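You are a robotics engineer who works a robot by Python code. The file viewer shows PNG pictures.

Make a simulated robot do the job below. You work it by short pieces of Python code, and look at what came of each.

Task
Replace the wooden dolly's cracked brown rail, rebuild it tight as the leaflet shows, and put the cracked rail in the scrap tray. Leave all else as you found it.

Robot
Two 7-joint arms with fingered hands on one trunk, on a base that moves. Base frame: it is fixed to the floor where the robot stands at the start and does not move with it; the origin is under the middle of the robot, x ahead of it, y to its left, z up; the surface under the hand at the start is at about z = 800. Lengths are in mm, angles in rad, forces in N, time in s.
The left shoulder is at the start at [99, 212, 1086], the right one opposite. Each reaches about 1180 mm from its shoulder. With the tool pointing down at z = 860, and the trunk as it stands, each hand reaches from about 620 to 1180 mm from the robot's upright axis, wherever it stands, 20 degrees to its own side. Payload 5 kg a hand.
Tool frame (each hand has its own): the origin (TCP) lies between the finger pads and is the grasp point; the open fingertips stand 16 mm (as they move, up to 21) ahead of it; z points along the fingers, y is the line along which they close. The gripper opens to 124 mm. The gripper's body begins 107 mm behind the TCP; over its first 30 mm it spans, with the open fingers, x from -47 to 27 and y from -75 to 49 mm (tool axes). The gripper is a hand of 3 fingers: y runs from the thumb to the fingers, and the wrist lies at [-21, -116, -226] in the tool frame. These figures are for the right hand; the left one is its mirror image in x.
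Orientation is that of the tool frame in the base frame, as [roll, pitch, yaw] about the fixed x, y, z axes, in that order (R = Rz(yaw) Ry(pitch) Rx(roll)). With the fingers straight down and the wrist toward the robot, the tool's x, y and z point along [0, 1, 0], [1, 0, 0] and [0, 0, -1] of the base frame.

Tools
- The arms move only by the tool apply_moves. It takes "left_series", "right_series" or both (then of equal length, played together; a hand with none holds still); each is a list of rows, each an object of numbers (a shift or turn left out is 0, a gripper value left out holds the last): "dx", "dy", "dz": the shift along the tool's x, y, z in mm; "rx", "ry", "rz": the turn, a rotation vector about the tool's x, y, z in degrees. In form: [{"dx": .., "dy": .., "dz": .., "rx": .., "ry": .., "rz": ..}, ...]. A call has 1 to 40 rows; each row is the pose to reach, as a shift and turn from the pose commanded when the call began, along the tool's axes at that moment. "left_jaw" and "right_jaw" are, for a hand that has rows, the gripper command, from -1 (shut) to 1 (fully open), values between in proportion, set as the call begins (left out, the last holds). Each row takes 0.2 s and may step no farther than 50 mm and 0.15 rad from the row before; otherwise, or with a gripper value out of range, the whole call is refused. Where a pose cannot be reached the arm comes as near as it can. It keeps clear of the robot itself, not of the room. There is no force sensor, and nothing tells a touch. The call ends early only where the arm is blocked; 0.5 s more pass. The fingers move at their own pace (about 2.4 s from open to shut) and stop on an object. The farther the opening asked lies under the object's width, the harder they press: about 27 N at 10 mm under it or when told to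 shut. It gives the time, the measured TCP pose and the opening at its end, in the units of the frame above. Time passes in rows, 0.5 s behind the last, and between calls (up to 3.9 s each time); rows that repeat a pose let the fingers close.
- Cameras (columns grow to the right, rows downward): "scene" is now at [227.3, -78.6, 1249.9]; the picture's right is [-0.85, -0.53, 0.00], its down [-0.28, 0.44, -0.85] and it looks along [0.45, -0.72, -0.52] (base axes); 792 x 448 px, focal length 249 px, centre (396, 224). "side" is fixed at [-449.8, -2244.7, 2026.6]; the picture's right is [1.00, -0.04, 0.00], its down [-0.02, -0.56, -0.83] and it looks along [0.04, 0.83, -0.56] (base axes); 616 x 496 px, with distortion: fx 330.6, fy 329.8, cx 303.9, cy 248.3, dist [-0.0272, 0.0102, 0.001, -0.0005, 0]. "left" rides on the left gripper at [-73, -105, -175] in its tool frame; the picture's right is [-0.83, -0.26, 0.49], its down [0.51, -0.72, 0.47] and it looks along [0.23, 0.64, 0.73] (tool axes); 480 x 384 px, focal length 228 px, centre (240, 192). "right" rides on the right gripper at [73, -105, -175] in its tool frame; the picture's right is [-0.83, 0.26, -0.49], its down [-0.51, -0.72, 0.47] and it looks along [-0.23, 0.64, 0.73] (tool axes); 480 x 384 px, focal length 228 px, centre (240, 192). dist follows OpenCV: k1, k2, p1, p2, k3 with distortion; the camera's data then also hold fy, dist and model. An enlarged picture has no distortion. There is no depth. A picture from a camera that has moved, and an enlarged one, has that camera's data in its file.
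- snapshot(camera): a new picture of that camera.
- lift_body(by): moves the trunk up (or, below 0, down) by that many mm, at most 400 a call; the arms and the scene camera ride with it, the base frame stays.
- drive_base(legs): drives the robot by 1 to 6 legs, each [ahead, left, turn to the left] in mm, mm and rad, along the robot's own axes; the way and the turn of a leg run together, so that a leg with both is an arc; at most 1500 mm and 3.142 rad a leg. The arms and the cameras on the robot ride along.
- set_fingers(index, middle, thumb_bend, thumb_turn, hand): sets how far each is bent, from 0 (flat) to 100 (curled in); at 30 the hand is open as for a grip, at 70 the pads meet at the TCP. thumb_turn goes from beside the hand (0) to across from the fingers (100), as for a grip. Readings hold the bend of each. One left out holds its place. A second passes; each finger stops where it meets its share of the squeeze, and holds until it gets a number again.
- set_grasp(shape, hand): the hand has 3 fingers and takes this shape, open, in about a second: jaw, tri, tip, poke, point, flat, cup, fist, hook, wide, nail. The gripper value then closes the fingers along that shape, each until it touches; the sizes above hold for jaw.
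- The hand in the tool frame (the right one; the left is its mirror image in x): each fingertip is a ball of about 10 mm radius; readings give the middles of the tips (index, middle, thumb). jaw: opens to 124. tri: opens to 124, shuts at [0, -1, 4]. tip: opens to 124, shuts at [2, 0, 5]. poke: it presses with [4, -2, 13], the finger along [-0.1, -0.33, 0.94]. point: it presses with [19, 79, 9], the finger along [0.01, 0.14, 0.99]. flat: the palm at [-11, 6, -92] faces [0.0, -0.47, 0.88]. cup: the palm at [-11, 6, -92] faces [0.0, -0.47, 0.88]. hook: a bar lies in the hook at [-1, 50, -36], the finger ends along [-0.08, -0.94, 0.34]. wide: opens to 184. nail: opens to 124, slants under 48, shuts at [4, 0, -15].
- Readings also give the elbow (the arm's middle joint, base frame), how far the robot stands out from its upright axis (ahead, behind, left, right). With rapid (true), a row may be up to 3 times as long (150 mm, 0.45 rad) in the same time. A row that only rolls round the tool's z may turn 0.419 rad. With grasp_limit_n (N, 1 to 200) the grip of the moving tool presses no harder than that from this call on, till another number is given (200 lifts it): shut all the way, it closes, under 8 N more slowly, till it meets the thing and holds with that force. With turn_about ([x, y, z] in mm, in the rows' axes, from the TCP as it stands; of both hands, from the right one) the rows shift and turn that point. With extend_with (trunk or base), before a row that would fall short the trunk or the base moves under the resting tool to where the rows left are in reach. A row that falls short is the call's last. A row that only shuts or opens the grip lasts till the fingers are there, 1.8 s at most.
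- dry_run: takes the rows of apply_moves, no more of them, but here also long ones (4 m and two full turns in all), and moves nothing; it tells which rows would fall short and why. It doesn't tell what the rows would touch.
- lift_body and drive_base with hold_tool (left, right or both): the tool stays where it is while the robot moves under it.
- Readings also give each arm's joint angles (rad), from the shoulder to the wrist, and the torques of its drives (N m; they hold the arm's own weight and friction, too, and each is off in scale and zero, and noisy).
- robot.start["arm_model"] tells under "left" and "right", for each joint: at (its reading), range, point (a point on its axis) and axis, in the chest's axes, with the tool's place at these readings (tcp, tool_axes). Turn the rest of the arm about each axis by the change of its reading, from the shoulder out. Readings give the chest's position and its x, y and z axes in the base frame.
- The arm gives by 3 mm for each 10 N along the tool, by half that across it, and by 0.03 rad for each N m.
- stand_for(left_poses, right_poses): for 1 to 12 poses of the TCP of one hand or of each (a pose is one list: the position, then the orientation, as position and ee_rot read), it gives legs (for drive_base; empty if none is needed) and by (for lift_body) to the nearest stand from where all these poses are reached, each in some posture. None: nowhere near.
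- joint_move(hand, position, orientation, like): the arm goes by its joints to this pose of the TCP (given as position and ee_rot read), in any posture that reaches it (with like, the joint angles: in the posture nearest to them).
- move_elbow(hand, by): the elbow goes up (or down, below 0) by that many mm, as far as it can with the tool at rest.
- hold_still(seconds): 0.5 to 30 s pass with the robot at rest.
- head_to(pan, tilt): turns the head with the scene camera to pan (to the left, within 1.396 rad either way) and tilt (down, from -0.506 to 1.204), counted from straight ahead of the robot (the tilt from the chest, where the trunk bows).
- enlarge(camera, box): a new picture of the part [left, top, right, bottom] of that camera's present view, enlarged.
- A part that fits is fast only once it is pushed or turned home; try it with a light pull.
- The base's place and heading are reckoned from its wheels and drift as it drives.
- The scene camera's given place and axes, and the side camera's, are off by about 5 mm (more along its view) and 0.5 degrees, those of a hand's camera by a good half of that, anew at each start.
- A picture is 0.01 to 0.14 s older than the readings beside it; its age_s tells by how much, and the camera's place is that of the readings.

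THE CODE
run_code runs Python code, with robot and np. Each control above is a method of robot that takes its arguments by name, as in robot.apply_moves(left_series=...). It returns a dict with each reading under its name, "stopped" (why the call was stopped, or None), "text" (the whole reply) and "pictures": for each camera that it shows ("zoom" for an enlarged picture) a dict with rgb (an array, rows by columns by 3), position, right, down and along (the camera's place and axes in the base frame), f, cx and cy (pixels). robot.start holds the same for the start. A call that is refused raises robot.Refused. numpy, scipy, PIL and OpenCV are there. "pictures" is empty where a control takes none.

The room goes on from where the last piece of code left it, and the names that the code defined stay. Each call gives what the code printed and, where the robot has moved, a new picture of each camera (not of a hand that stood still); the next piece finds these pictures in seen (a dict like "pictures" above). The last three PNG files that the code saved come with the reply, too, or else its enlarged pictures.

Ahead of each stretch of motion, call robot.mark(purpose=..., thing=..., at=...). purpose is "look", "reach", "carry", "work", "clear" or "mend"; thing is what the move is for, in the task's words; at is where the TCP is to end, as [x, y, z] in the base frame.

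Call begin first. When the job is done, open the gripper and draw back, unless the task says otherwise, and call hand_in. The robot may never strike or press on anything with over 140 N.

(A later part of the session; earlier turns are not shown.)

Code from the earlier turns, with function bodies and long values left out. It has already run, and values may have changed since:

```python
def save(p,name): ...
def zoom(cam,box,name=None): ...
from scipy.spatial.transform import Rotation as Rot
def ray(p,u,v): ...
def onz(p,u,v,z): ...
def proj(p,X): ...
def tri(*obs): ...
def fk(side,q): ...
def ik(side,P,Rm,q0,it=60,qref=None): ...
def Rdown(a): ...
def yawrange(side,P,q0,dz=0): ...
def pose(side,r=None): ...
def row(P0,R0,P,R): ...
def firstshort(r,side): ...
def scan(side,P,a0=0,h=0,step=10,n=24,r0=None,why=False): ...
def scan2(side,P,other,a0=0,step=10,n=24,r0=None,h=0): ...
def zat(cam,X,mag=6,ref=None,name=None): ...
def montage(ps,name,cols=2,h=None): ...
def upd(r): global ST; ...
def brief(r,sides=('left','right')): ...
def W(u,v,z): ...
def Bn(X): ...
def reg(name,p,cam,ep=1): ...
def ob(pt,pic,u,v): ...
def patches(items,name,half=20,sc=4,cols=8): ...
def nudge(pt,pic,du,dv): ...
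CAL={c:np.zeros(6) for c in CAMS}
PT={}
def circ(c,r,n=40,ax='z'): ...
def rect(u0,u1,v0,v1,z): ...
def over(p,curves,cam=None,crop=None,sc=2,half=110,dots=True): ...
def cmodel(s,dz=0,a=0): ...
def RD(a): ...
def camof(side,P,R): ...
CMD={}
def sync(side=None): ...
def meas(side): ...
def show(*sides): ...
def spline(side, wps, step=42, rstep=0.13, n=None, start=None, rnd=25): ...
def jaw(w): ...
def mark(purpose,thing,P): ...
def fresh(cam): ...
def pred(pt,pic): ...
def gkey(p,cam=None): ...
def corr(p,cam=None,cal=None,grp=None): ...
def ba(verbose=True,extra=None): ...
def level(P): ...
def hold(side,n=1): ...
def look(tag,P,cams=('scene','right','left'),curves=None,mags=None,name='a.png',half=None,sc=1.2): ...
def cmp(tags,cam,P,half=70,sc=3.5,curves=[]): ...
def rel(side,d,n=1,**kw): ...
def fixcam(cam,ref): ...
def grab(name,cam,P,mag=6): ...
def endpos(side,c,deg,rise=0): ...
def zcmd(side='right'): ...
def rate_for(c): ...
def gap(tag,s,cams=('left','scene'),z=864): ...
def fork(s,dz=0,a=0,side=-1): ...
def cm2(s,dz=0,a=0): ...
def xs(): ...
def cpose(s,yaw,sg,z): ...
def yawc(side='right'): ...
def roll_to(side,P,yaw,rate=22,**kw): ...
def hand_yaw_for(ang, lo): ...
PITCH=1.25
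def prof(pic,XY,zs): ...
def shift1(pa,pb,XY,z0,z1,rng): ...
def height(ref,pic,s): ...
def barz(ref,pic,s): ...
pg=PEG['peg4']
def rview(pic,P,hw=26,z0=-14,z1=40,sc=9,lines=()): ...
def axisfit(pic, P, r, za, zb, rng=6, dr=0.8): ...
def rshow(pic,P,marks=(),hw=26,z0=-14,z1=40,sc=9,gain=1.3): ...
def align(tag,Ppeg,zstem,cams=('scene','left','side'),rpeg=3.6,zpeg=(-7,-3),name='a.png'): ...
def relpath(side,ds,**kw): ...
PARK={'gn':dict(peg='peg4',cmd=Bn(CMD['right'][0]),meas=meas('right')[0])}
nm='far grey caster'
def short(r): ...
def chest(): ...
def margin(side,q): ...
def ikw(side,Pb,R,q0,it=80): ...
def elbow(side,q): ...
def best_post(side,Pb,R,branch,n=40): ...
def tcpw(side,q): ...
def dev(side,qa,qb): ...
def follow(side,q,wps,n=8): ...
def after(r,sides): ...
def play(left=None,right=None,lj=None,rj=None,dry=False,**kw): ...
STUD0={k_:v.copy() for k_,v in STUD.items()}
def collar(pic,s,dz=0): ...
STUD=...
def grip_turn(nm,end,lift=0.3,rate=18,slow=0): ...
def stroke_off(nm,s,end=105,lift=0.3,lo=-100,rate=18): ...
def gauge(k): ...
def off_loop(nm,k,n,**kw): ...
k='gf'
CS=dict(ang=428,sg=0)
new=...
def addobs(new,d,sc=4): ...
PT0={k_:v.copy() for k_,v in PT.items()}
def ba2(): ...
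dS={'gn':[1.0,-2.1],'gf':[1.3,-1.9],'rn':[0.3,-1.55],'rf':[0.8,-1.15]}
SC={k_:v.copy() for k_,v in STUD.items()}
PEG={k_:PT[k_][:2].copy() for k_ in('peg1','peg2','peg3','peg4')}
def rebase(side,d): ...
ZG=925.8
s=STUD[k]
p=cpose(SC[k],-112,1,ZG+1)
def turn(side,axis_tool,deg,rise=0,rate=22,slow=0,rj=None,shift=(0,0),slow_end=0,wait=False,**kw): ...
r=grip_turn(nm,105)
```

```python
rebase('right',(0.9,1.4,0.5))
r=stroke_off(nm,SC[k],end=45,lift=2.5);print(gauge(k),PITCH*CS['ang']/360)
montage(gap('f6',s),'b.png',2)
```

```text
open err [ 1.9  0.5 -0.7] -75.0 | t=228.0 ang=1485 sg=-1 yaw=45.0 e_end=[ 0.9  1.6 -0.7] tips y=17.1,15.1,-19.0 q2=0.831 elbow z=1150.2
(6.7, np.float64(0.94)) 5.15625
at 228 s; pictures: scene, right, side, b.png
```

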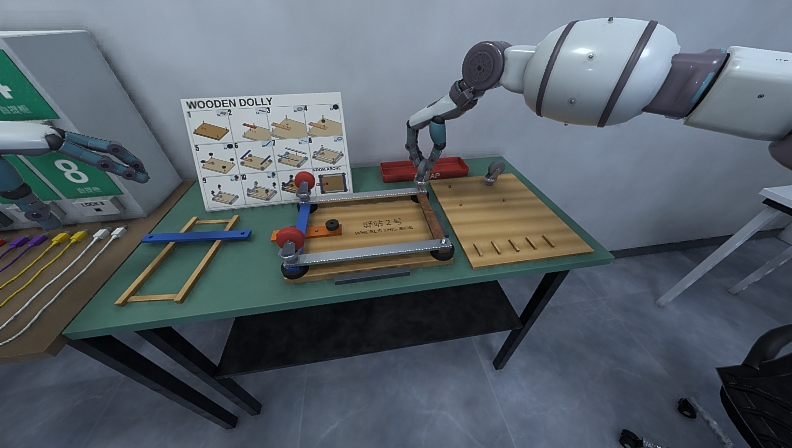

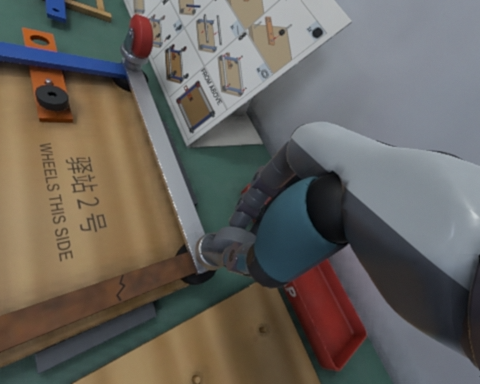

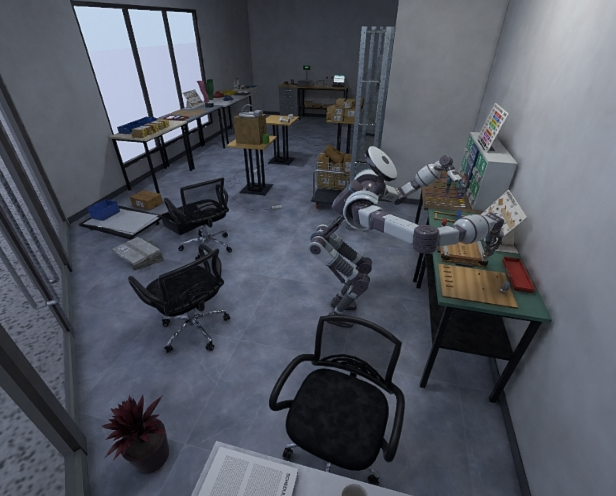

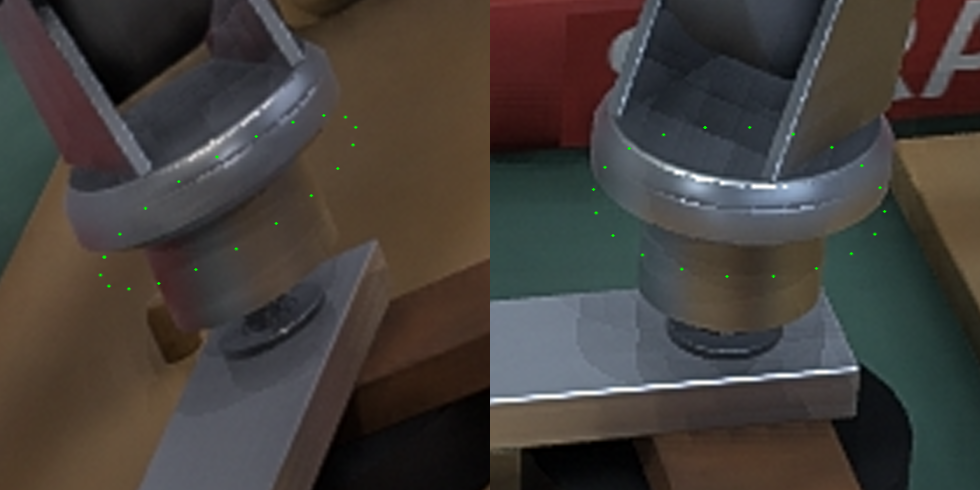

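```python
def to_peg(nm,pk,via,zh=898):
    global pg
    P0=Bn(CMD['right'][0]);R0=CMD['right'][1];pg=PEG[pk];ph=cpose(pg,0,CS['sg'],zh)
    ser=[(W(*(P0+[0,0,d])),R0) for d in(3,8,16,26)]
    ser+=spline('right',via+[(ph[0]+[0,6,30],RD(1)),ph],start=ser[-1])
    mark('carry',nm,ph[0]);r=play(right=ser);show('right');return r
def align(tag,Ppeg,zstem,cams=('scene','left','side'),rpeg=3.3,zpeg=(-7,-3),name='a.png',dr=0.3):
    T=[];A=[];b=[];P=np.array(Ppeg,float)
    for c in cams:
        n=tag+'_'+c;grab(n,c,P+[0,0,12],6)
        c1,r1,e=axisfit(n,P,rpeg,P[2]+zpeg[0],P[2]+zpeg[1],rng=3.5,dr=dr);c2,r2,_=axisfit(n,P,12.3,zstem+1,zstem+7,dr=.2);c3,r3,_=axisfit(n,P,19.8,zstem+19,zstem+23,dr=.3)
        print(c,'peg %.2f (r %.1f) stem %.2f (r %.1f) collar %.2f diff %.2f'%(c1,r1,c2,r2,c3,c2-c1),e.round(2).tolist())
        T.append(rshow(n,P,[(c1,r1,P[2]+zpeg[0],P[2]+zpeg[1]),(c2,r2,zstem+1,zstem+7),(c3,r3,zstem+19,zstem+23)]))
        w={'side':0.6}.get(c,1);A.append(e*w);b.append((c2-c1)*w)
    d=np.linalg.lstsq(np.array(A),np.array(b),rcond=None)[0];print('stem minus peg (u,v):',np.round(d,2).tolist())
    montage(T,name,len(T));return d
r=to_peg(nm,'peg3',[((850,-600,962),RD(18))])
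d=align('h4',[*pg,818],824)
```

```text
right t=231.1 P=[ 833.  -705.1  897.6] yaw=0.1 err=[-0.8 -0.6 -0.4] rerr(mrad)=[ 0.  -2.6  1.2] w=12.4 stop=None
scene peg 0.50 (r 3.5) stem 2.80 (r 12.3) collar 3.10 diff 2.30 [-0.6, -0.8]
left peg -0.60 (r 3.2) stem 2.80 (r 12.4) collar 2.40 diff 3.40 [-0.97, -0.25]
side peg -0.70 (r 3.1) stem -3.20 (r 12.4) collar -2.90 diff -2.50 [0.93, -0.37]
stem minus peg (u,v): [-3.21, -0.59]
at 231 s; pictures: scene, right, side, a.png
```

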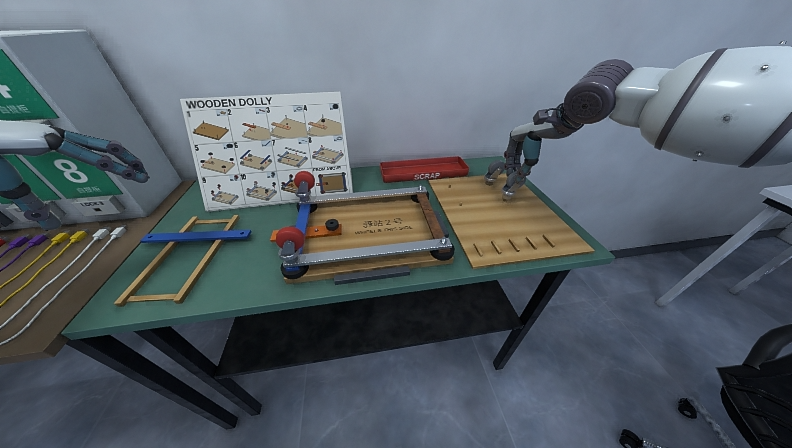

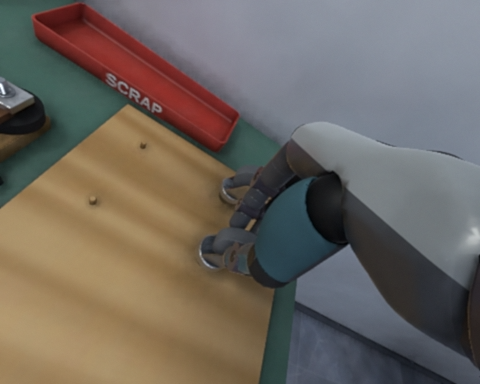

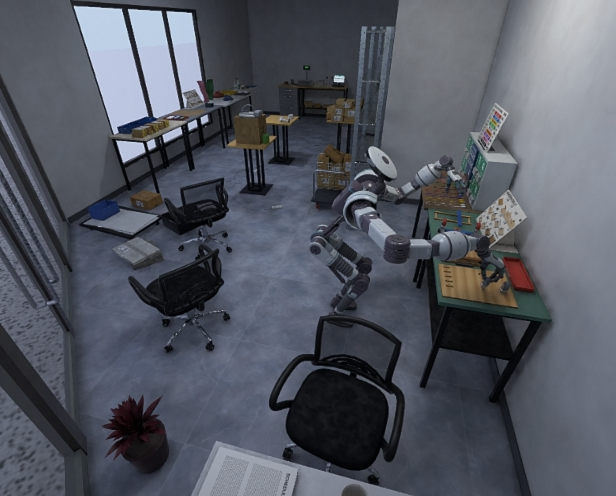

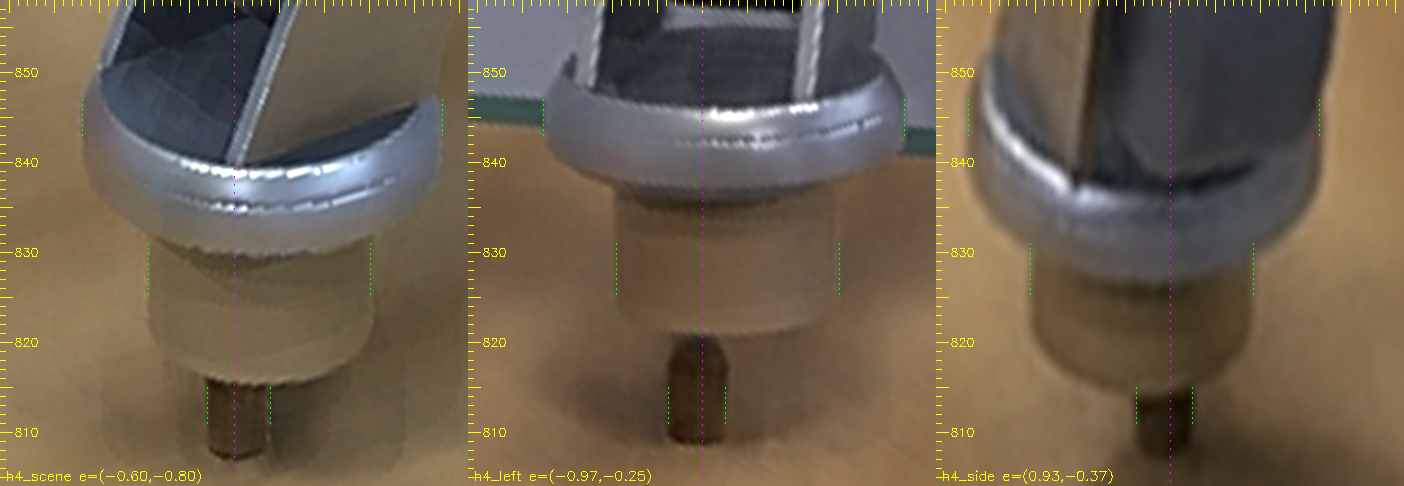

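```python
def lower(nm,c,dz,tag):
    mark('carry',nm,Bn(CMD['right'][0])+[c[0],c[1],-dz])
    r=relpath('right',[(c[0],c[1],-z) for z in(1.0,3.5,7,11.5,dz)]);show('right');T=[]
    for cc in('scene','left','side'):
        grab(tag+'_'+cc,cc,[*pg,830]);T.append(rshow(tag+'_'+cc,[*pg,818],z0=-22,z1=32))
    montage(T,'a.png',3)
lower(nm,(2.9,0.5),15.5,'h5')
```

```text
right t=232.5 P=[ 836.4 -703.1  891.1] yaw=0.2 err=[-0.3  0.9  8.6] rerr(mrad)=[-1.  -9.6  3.2] w=13.0 stop=None
at 233 s; pictures: scene, right, side, a.png
```

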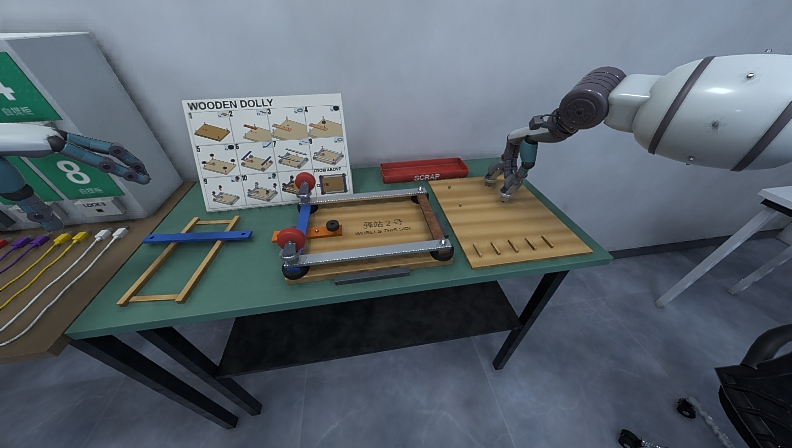

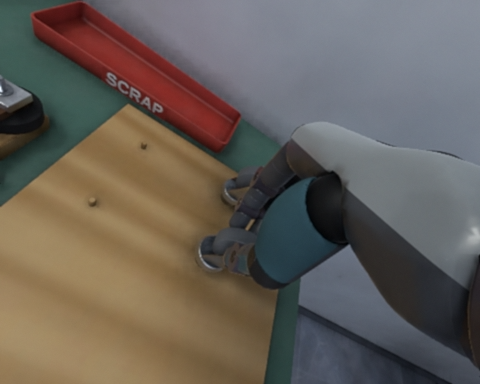

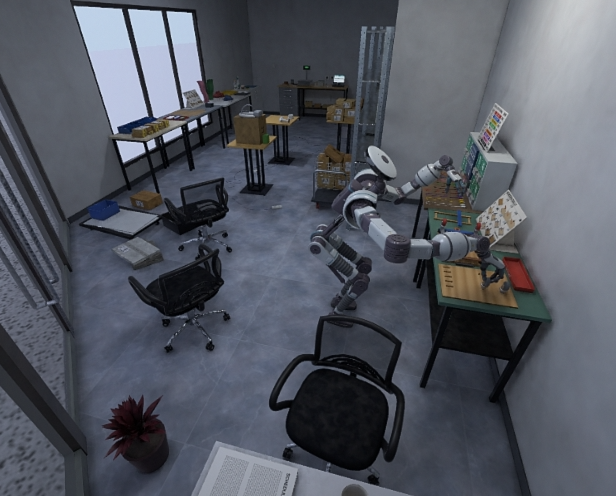

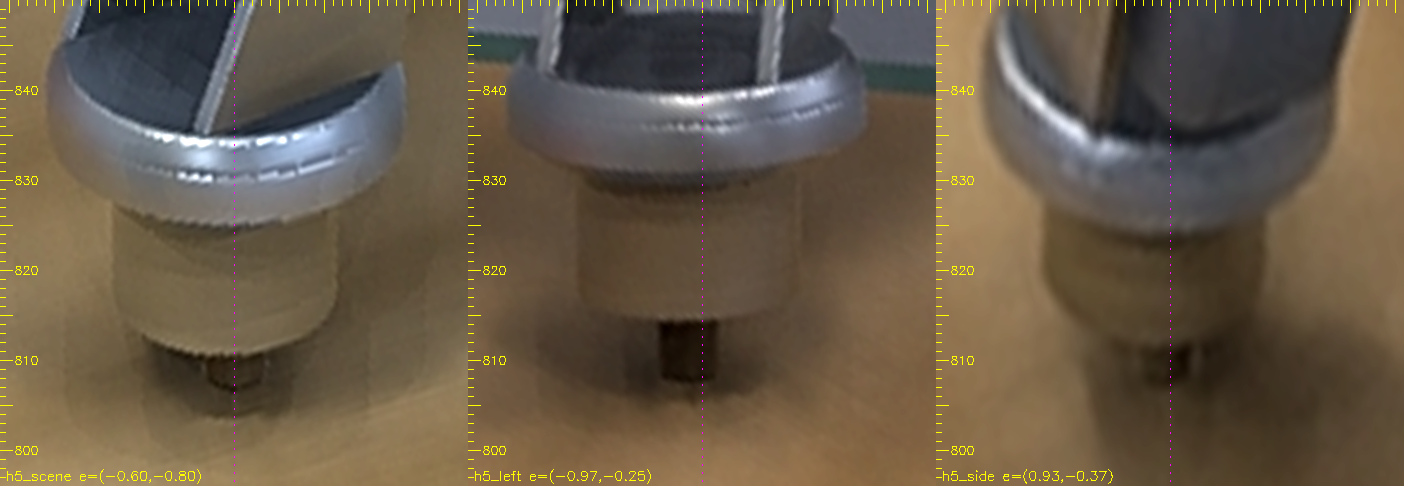

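```python
mark('mend',nm,Bn(CMD['right'][0])+[0.4,-1.4,6.5])
r=relpath('right',[(0,0,5),(0,-0.3,8),(0.4,-1.4,8),(0.4,-1.4,6.5)]);show('right')
d=align('h6',[*pg,818],817,zpeg=(-9.5,-7.5))
```

```text
right t=233.6 P=[ 836.7 -704.1  889.4] yaw=0.3 err=[-0.4  1.4  0.4] rerr(mrad)=[ 1.  -0.6  5.2] w=12.8 stop=None
scene peg -2.70 (r 3.4) stem 1.00 (r 12.4) collar 1.10 diff 3.70 [-0.6, -0.8]
left peg -0.70 (r 3.0) stem -0.10 (r 12.3) collar -0.30 diff 0.60 [-0.97, -0.25]
side peg 1.50 (r 3.1) stem -1.00 (r 12.4) collar -0.20 diff -2.50 [0.93, -0.37]
stem minus peg (u,v): [-1.25, -2.71]
at 234 s; pictures: scene, right, side, a.png
```

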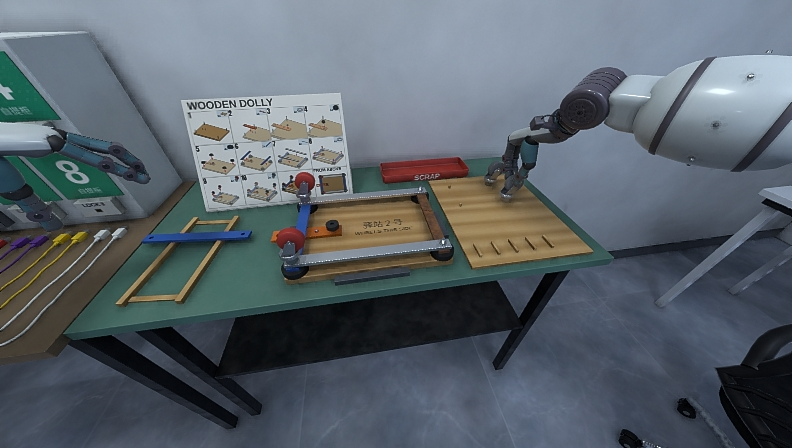

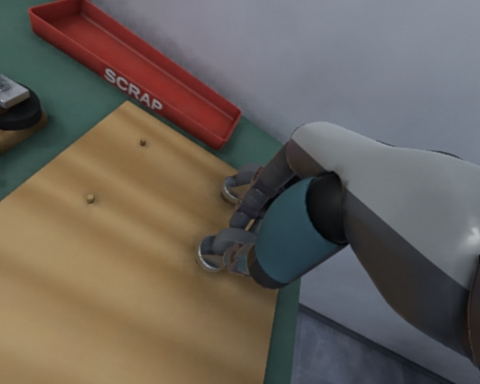

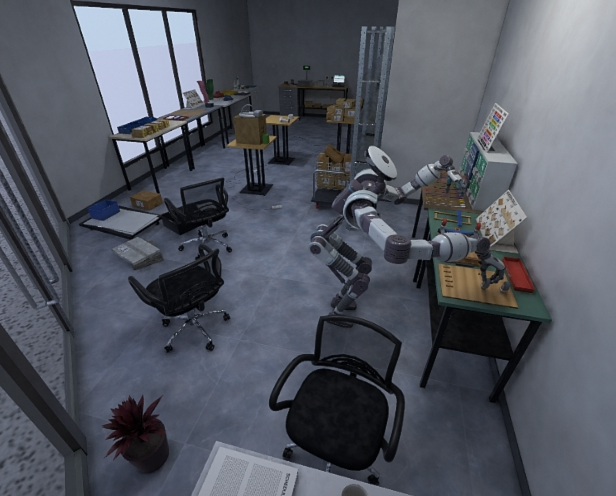

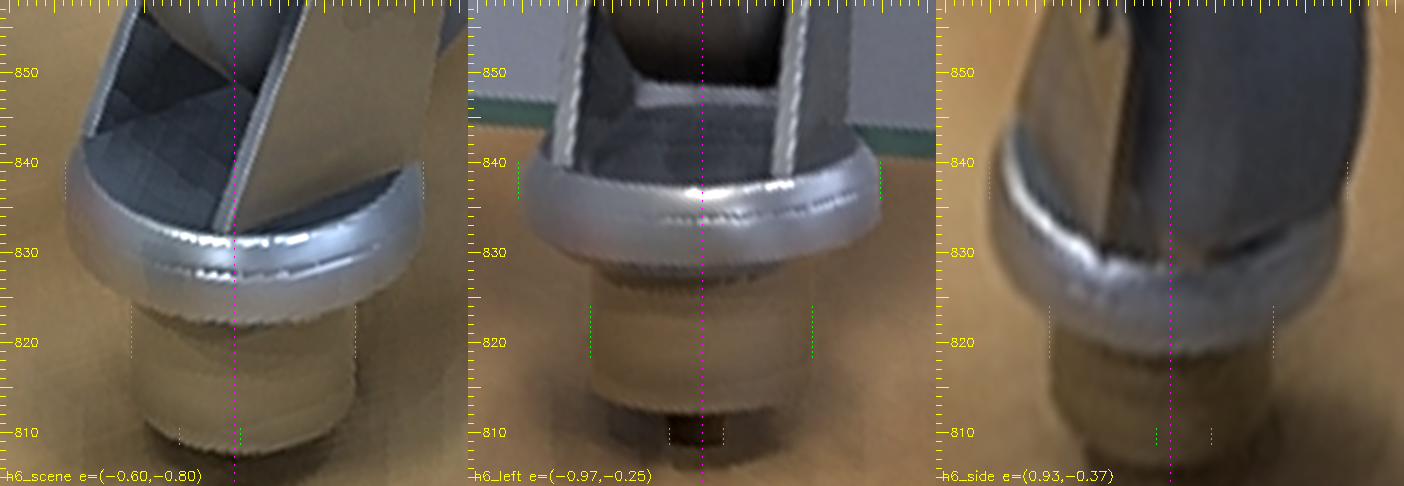

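```python
mark('carry',nm,Bn(CMD['right'][0])+[0.3,0,-7])
r=relpath('right',[(0.3,0,-4),(0.3,0,-7)]);show('right')
grab('h7_scene','scene',[*pg,830]);T=[rshow('h7_scene',[*pg,818],z0=-22,z1=32)]
PARK['gf']=dict(peg='peg3',cmd=Bn(CMD['right'][0]),meas=meas('right')[0])
def locate(kk,dz=0,cams=('scene','left','side')):
    A=[];b=[]
    for c in cams:
        grab('m_'+c,c,[*STUD[kk],880]);c1,r1,e=collar('m_'+c,STUD[kk],dz-0.8);print(kk,c,round(c1,2),round(r1,1),e.round(2).tolist());A.append(e);b.append(c1)
    d=np.linalg.lstsq(np.array(A),np.array(b),rcond=None)[0];print(kk,'offset',d.round(2).tolist());return d
for kk in('rf','rn'): locate(kk)
for c in('scene','left','side'):
    grab('m_'+c,c,[*STUD['gf'],860]);T.append(rshow('m_'+c,[*STUD['gf'],852],z0=-18,z1=24,hw=20,sc=11))
montage(T,'a.png',4)
```

```text
right t=234.4 P=[ 837.4 -706.   882.4] yaw=0.3 err=[-0.  -0.6  0.4] rerr(mrad)=[1.  0.6 5.2] w=12.8 stop=None
rf scene -0.3 19.9 [0.25, -0.97]
rf left -0.9 20.0 [-0.81, -0.59]
rf side 3.3 19.2 [0.96, -0.3]
rf offset [2.33, -0.02]
rn scene 2.2 20.0 [0.39, -0.92]
rn left -0.8 20.0 [-0.99, -0.16]
rn side 0.8 19.8 [0.98, -0.2]
rn offset [0.81, -1.9]
at 234 s; pictures: scene, right, side, a.png
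```

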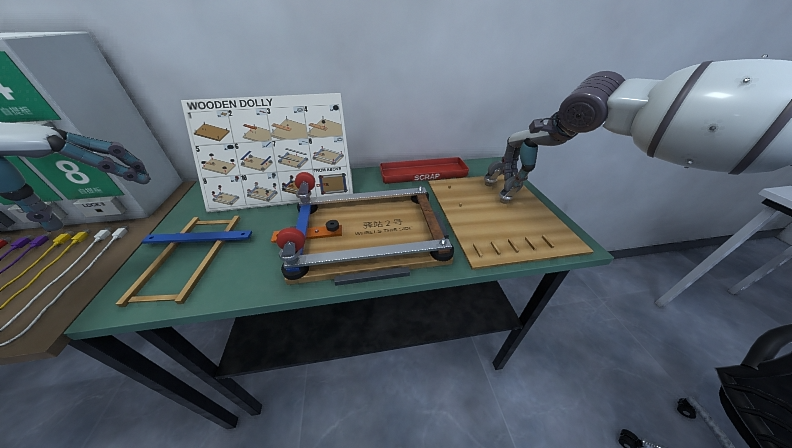

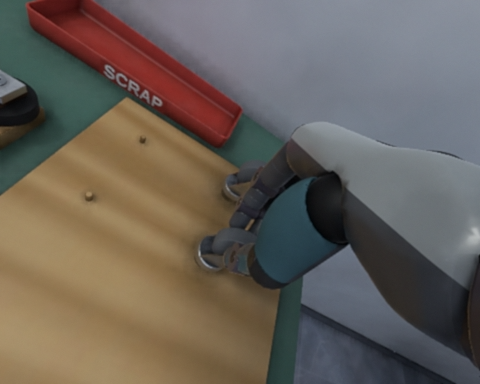

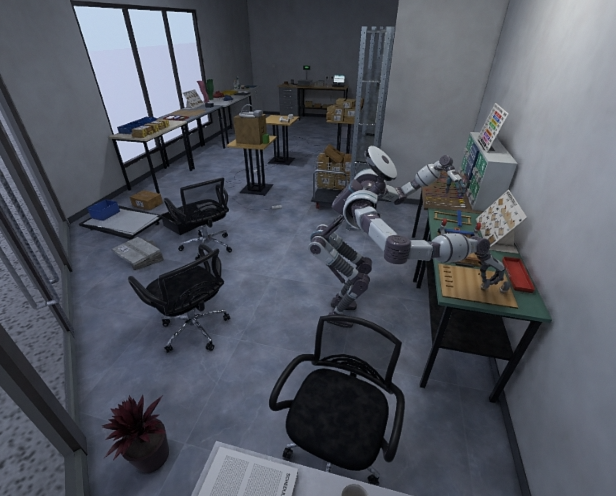

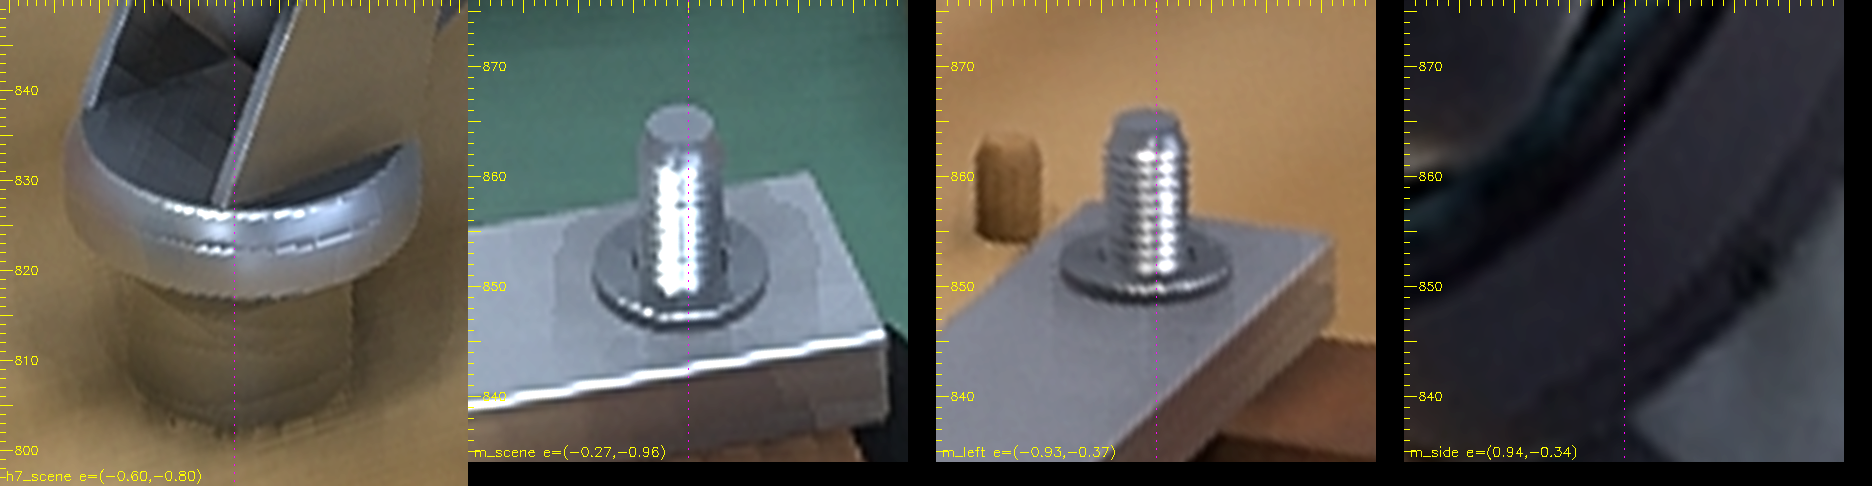

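```python
def release_and_reach(old,nm,p,via,w=48,up=42):
    P0=Bn(CMD['right'][0]);R0=CMD['right'][1]
    mark('clear',old,P0+[0,0,up])
    play(right=hold('right')+[(W(*(P0+[0,0,up*0.35])),R0),(W(*(P0+[0,0,up])),R0)],rj=jaw(w))
    mark('reach',nm,p[0])
    r=play(right=spline('right',via+[(p[0]+[0,0,40],p[1]),p]),rj=jaw(62));show('right');return r
k='rf';old=nm;nm='far red caster';SC['rf']=STUD['rf']+[0.5,0.2];s=STUD[k]
p=cpose(SC[k],0,-1,ZG)
r=release_and_reach(old,nm,p,[((845,-560,965),RD(0)),((868,-220,975),RD(0))])
print(r['right_joint angles'],Bn(r['right_elbow']))
look('a_rf',[*s,895],curves=cm2(s,-0.8,0))
```

```text
right t=240.6 P=[ 877.7 -137.8  926.4] yaw=0.3 err=[ 1.9 -0.6  0.6] rerr(mrad)=[-1.  -0.6  5.2] w=59.4 stop=None
[2.478, 0.22, -1.815, 1.485, 1.22, -1.227, 1.361] [ 572.1 -554.2 1208.7]
at 241 s; pictures: scene, right, side, a.png
```

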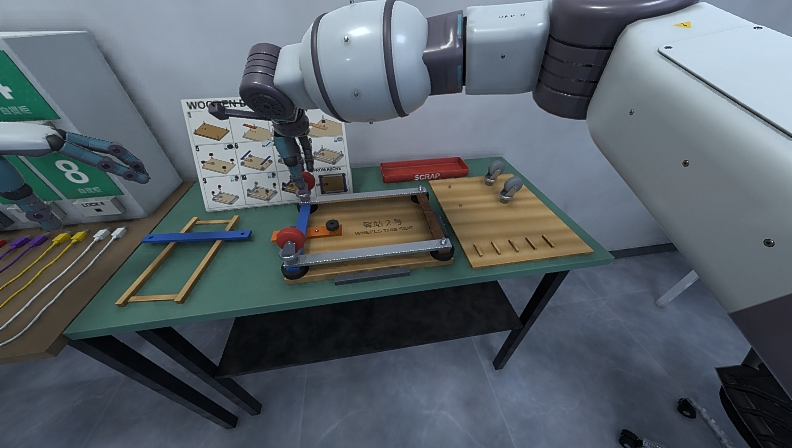

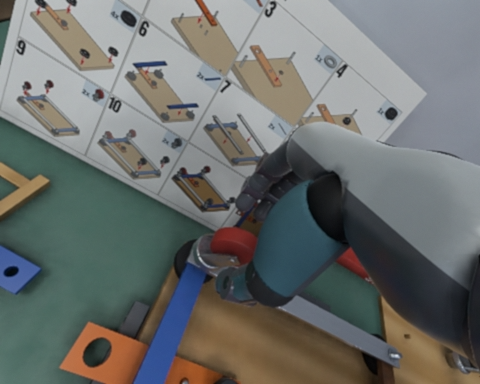

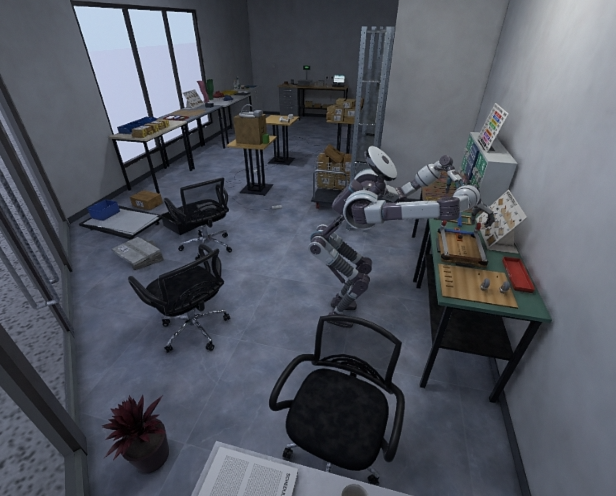

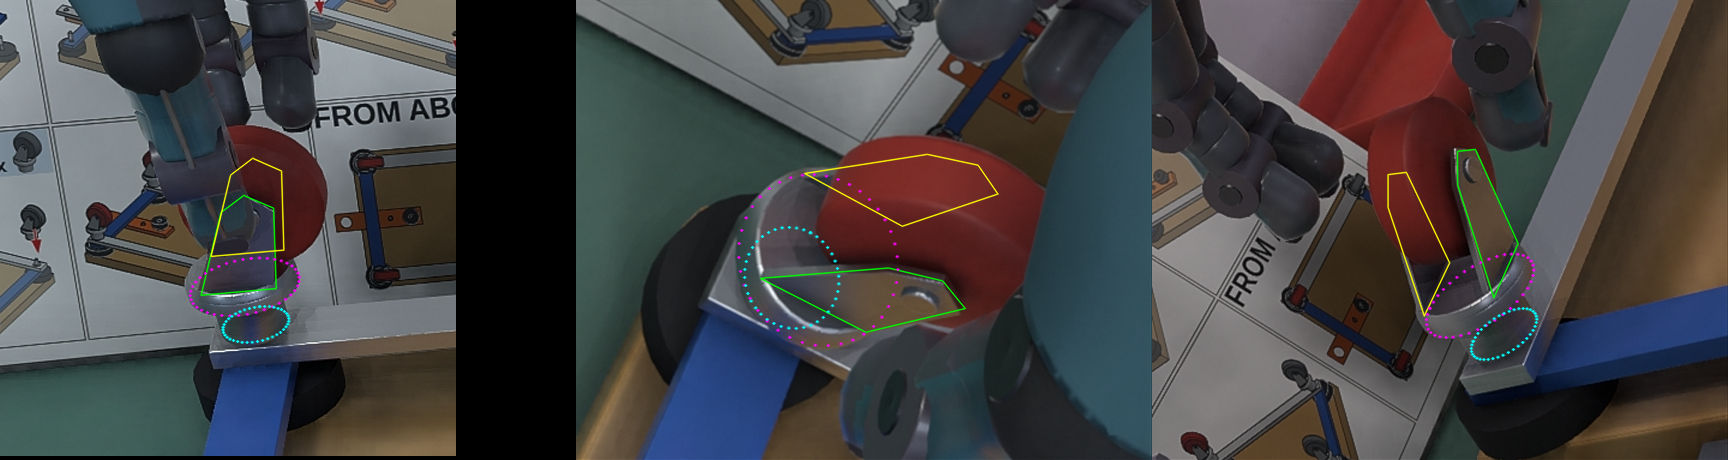

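```python
lf=zoom('right',[150,100,290,220],'b.png')
CS=dict(ang=0,sg=-1)
r=grip_turn(nm,105,slow=2);h=gauge(k);print(h)
ok=(not r['bad']) and r['right_gripper_width']<19 and off_loop(nm,k,7)
look('f5',[*s,895],curves=cm2(s,PITCH*CS['ang']/360-0.8,CS['ang']))
```

```text
t=244.8 ang=105 sg=-1 yaw=105.1 e_end=[ 1.5  2.8 -0.4] tips y=15.0,15.2,-19.6 q2=0.131 elbow z=1092.8
(0.5, np.float64(0.91))
   open err [-1.3  0.6 -1. ] -75.3 | t=256.5 ang=285 sg=1 yaw=105.4 e_end=[-0.2  2.3  0. ] tips y=15.6,17.3,-17.1 q2=0.182 elbow z=1081.6
   height 1.2 (expected 1.0) match 0.94
   open err [-0.1  1.   0.1] -74.9 | t=266.5 ang=465 sg=-1 yaw=104.9 e_end=[0.5 0.8 0.2] tips y=16.8,16.9,-17.1 q2=0.127 elbow z=1083.4
   height 1.8 (expected 1.6) match 0.92
   open err [ 0.7 -0.7 -0.2] -75.2 | t=278.2 ang=645 sg=1 yaw=105.2 e_end=[0.7 3.3 1.1] tips y=15.6,16.1,-17.7 q2=0.178 elbow z=1070.4
   height 2.4 (expected 2.2) match 0.96
   open err [-0.5 -1.8  1.7] -74.9 | t=288.2 ang=825 sg=-1 yaw=105.2 e_end=[-0.2  2.4 -0.5] tips y=15.9,16.6,-17.4 q2=0.127 elbow z=1083.0
   height 3.1 (expected 2.9) match 0.90
   open err [ 0.9  0.7 -0.1] -75.2 | t=299.7 ang=1005 sg=1 yaw=105.0 e_end=[-1.4  2.5  0.4] tips y=16.8,15.7,-16.7 q2=0.175 elbow z=1073.1
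   height 3.7 (expected 3.5) match 0.95
   open err [-0.9  0.7  0.8] -75.0 | t=309.7 ang=1185 sg=-1 yaw=105.0 e_end=[-0.8  1.1  0.5] tips y=16.8,13.9,-19.4 q2=0.127 elbow z=1076.6
   height 4.3 (expected 4.1) match 0.90
   open err [ 0.1 -0.1 -0.3] -75.1 | t=321.9 ang=1365 sg=1 yaw=105.3 e_end=[-1.   2.  -0.1] tips y=17.1,17.3,-17.4 q2=0.175 elbow z=1073.5
   height 4.9 (expected 4.7) match 0.95
at 322 s; pictures: scene, right, side, b.png, a.png
```

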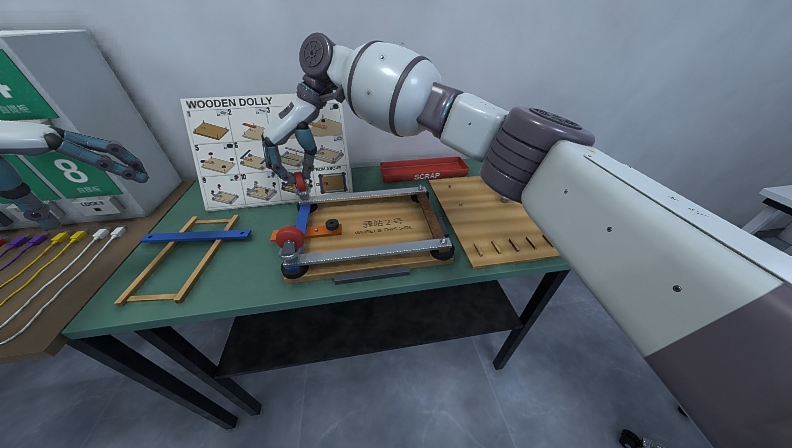

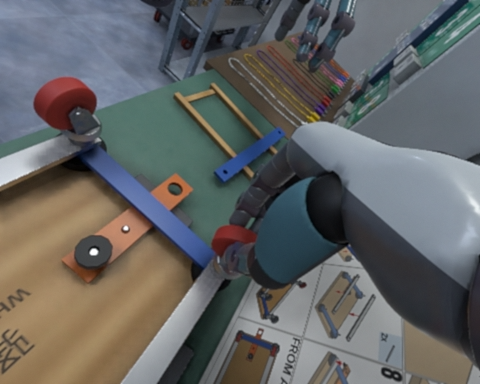

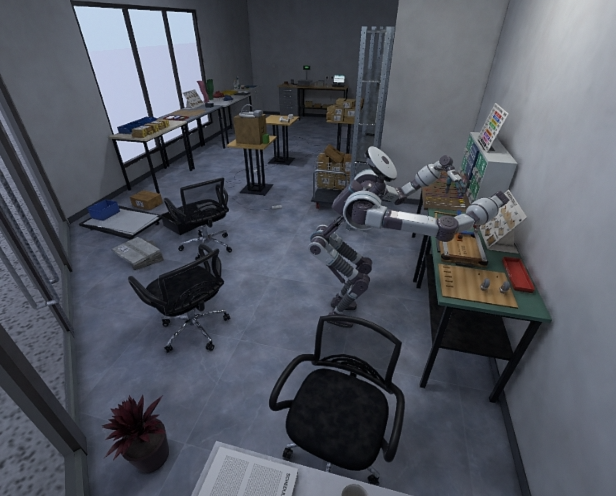

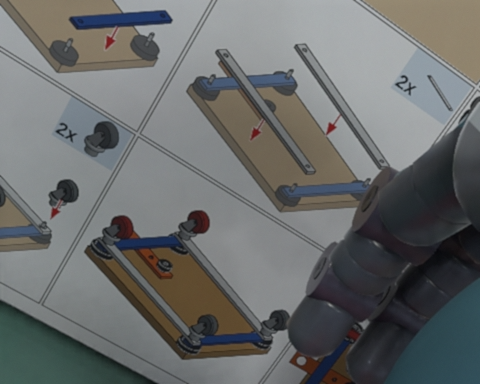

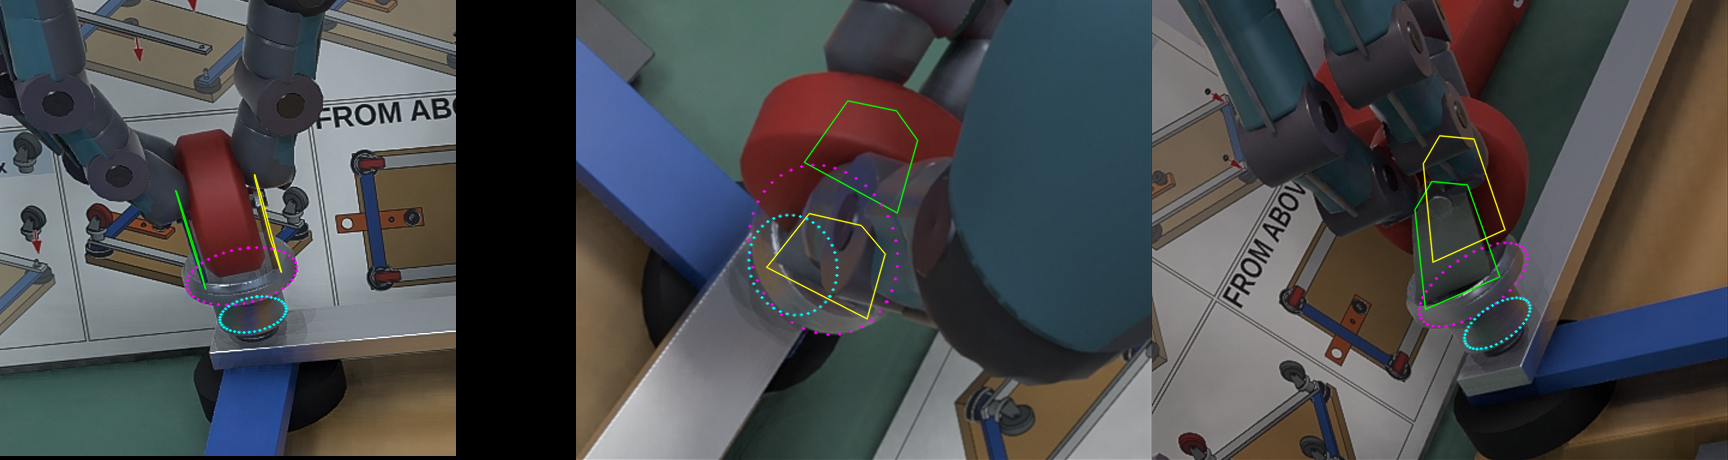

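```python
r=stroke_off(nm,SC[k],end=45,lift=2.5);h=gauge(k);print(h,PITCH*CS['ang']/360)
def to_peg(nm,pk,via,zh=897,pre=(2.3,-0.5)):
    global pg
    P0=Bn(CMD['right'][0]);R0=CMD['right'][1];pg=PEG[pk];ph=cpose(pg+pre,0,CS['sg'],zh)
    ser=[(W(*(P0+[0,0,d])),R0) for d in(3,8,16,26)]
    ser+=spline('right',via+[(ph[0]+[0,6,30],RD(1)),ph],start=ser[-1])
    mark('carry',nm,ph[0]);r=play(right=ser);show('right');return r
if h[0]>6.1 and not r['bad']:
    r=to_peg(nm,'peg2',[((885,-300,968),RD(25)),((915,-490,962),RD(8))])
    d=align('h8',[*pg,818],823)
else: montage(gap('f6',s),'b.png',2)
```

```text
open err [ 0.  -0.5  0.1] -75.1 | t=331.1 ang=1485 sg=-1 yaw=45.0 e_end=[ 1.4  0.6 -1.5] tips y=14.5,15.4,-19.1 q2=0.325 elbow z=1128.4
(6.7, np.float64(0.83)) 5.15625
right t=335.0 P=[ 935.4 -568.7  897.5] yaw=0.3 err=[-0.8  1.4  0.5] rerr(mrad)=[2.  4.6 5.2] w=13.2 stop=None
scene peg -0.00 (r 3.3) stem 1.30 (r 12.2) collar 1.40 diff 1.30 [-0.39, -0.92]
left peg -0.90 (r 3.2) stem 0.90 (r 12.1) collar 1.00 diff 1.80 [-0.92, -0.39]
side peg -0.30 (r 3.1) stem -1.60 (r 12.4) collar -1.20 diff -1.30 [0.92, -0.39]
stem minus peg (u,v): [-1.68, -0.69]
at 335 s; pictures: scene, right, side, a.png
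```

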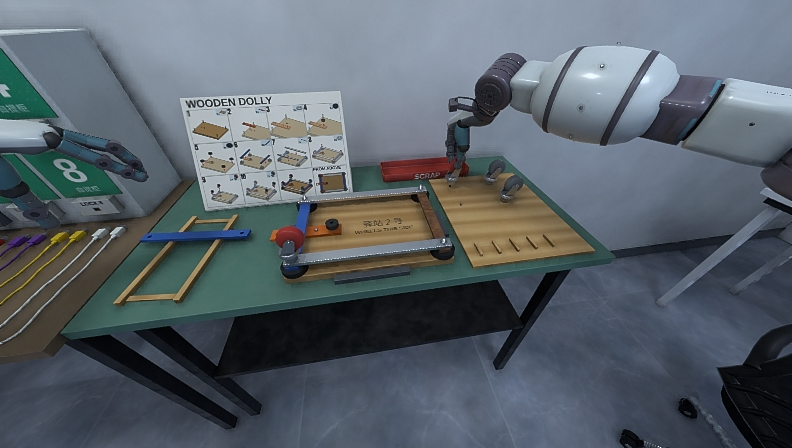

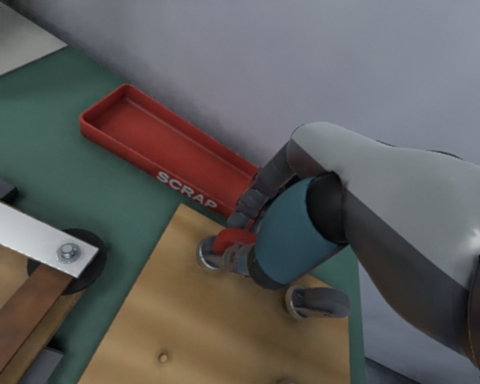

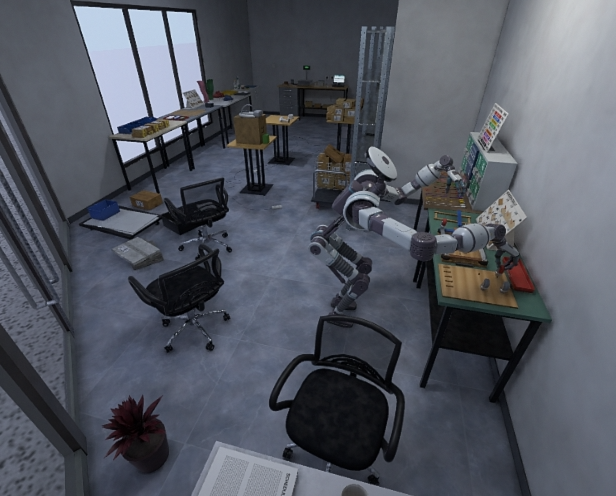

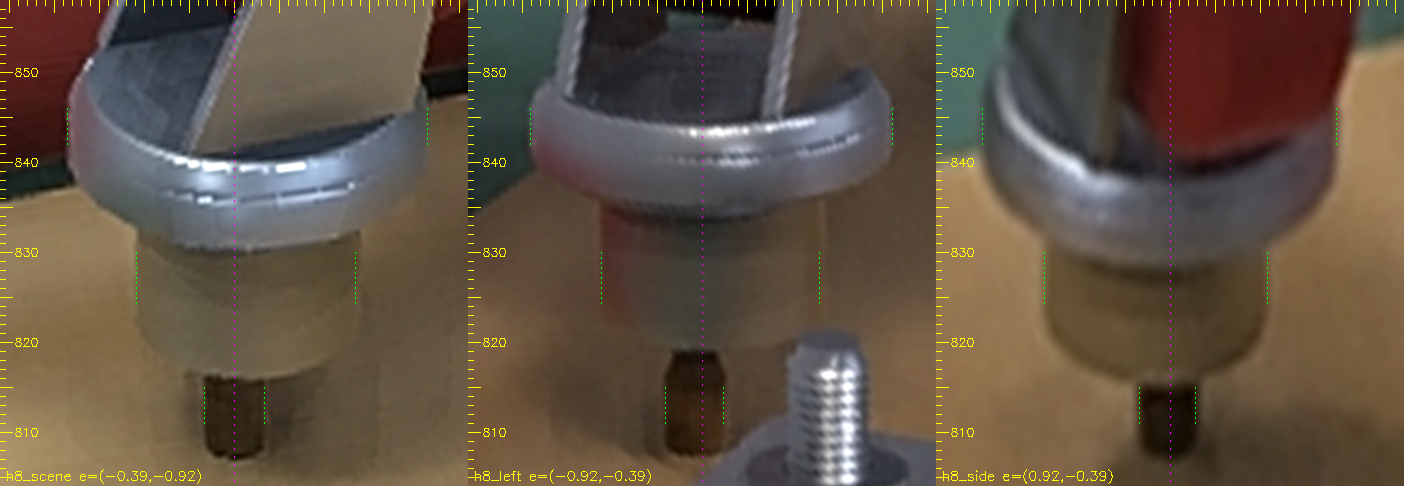

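```python
def lower(nm,c,dz1,dz2,tag):
    mark('carry',nm,Bn(CMD['right'][0])+[c[0],c[1],-dz1-dz2])
    z0=meas('right')[0][2]
    r=relpath('right',[(c[0],c[1],-z) for z in(1.5,4.5,dz1)]);show('right')
    e=meas('right')[0][2]-zcmd()
    if e<1.8:
        r=relpath('right',[(0,0,-dz2*0.6),(0,0,-dz2)]);show('right')
    T=[]
    for cc in('scene','left','side'):
        grab(tag+'_'+cc,cc,[*pg,830]);T.append(rshow(tag+'_'+cc,[*pg,818],z0=-22,z1=32))
    montage(T,'a.png',3)
lower(nm,(1.3,0.6),8,7,'h9')
```

```text
right t=336.0 P=[ 936.7 -568.9  887.3] yaw=0.3 err=[-0.7  0.6 -1.7] rerr(mrad)=[2.  5.6 5.2] w=13.2 stop=None
right t=336.7 P=[ 935.8 -568.3  882.1] yaw=0.3 err=[-1.6  1.2  0.1] rerr(mrad)=[2.  4.6 5.2] w=13.2 stop=None
at 337 s; pictures: scene, right, side, a.png
```

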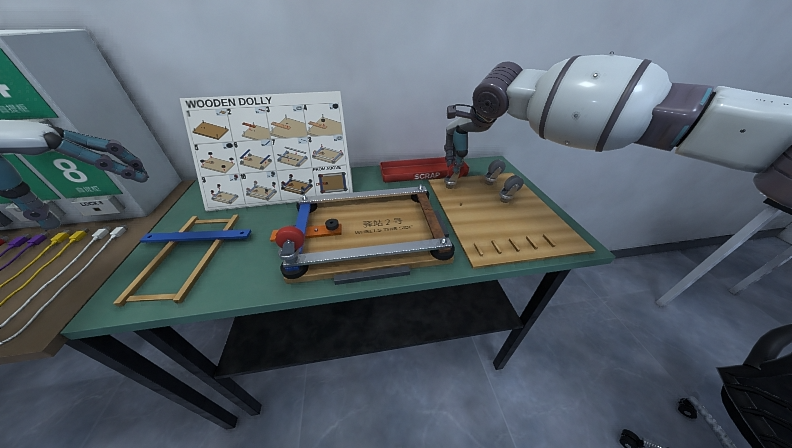

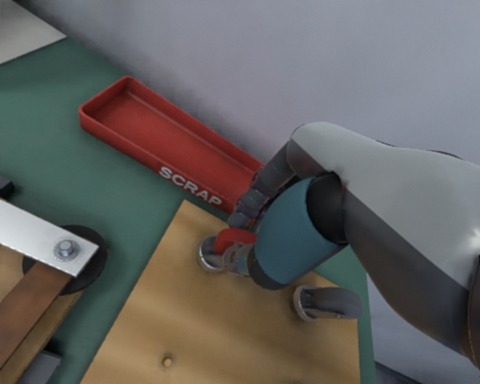

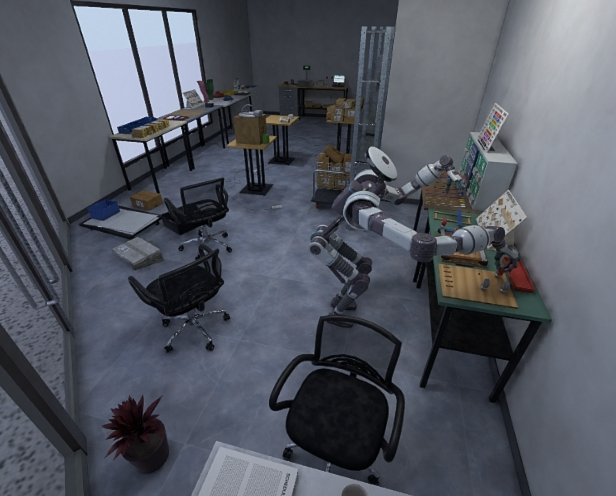

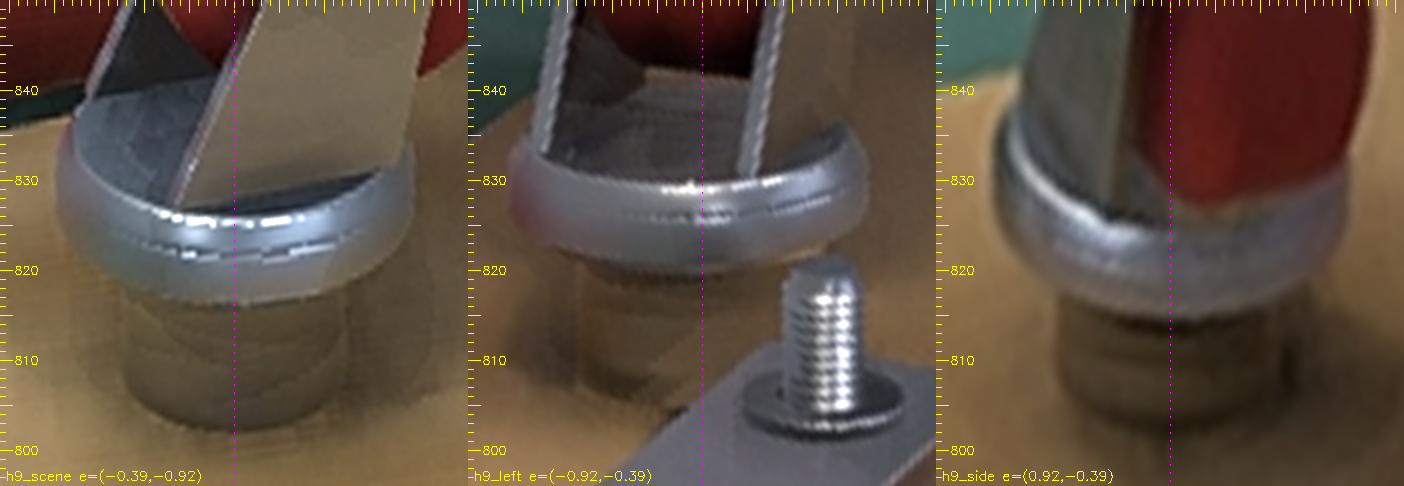

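```python
PARK['rf']=dict(peg='peg2',cmd=Bn(CMD['right'][0]),meas=meas('right')[0])
k='rn';old=nm;nm='near red caster';SC['rn']=STUD['rn']+[0.5,-0.2];s=STUD[k]
p=cpose(SC[k],0,-1,ZG)
r=release_and_reach(old,nm,p,[((860,-460,955),RD(0)),((700,-205,972),RD(0))])
print(r['right_joint angles'],Bn(r['right_elbow']))
look('a_rn',[*s,895],curves=cm2(s,-0.8,0))
```

```text
right t=342.6 P=[ 655.7 -135.   924.8] yaw=0.1 err=[ 0.2  1.4 -1. ] rerr(mrad)=[ 0.  -0.6  1.2] w=60.2 stop=None
[2.424, 0.312, -1.637, 2.054, 1.119, -1.581, 1.745] [ 566.3 -599.8 1187.9]
at 343 s; pictures: scene, right, side, a.png
```

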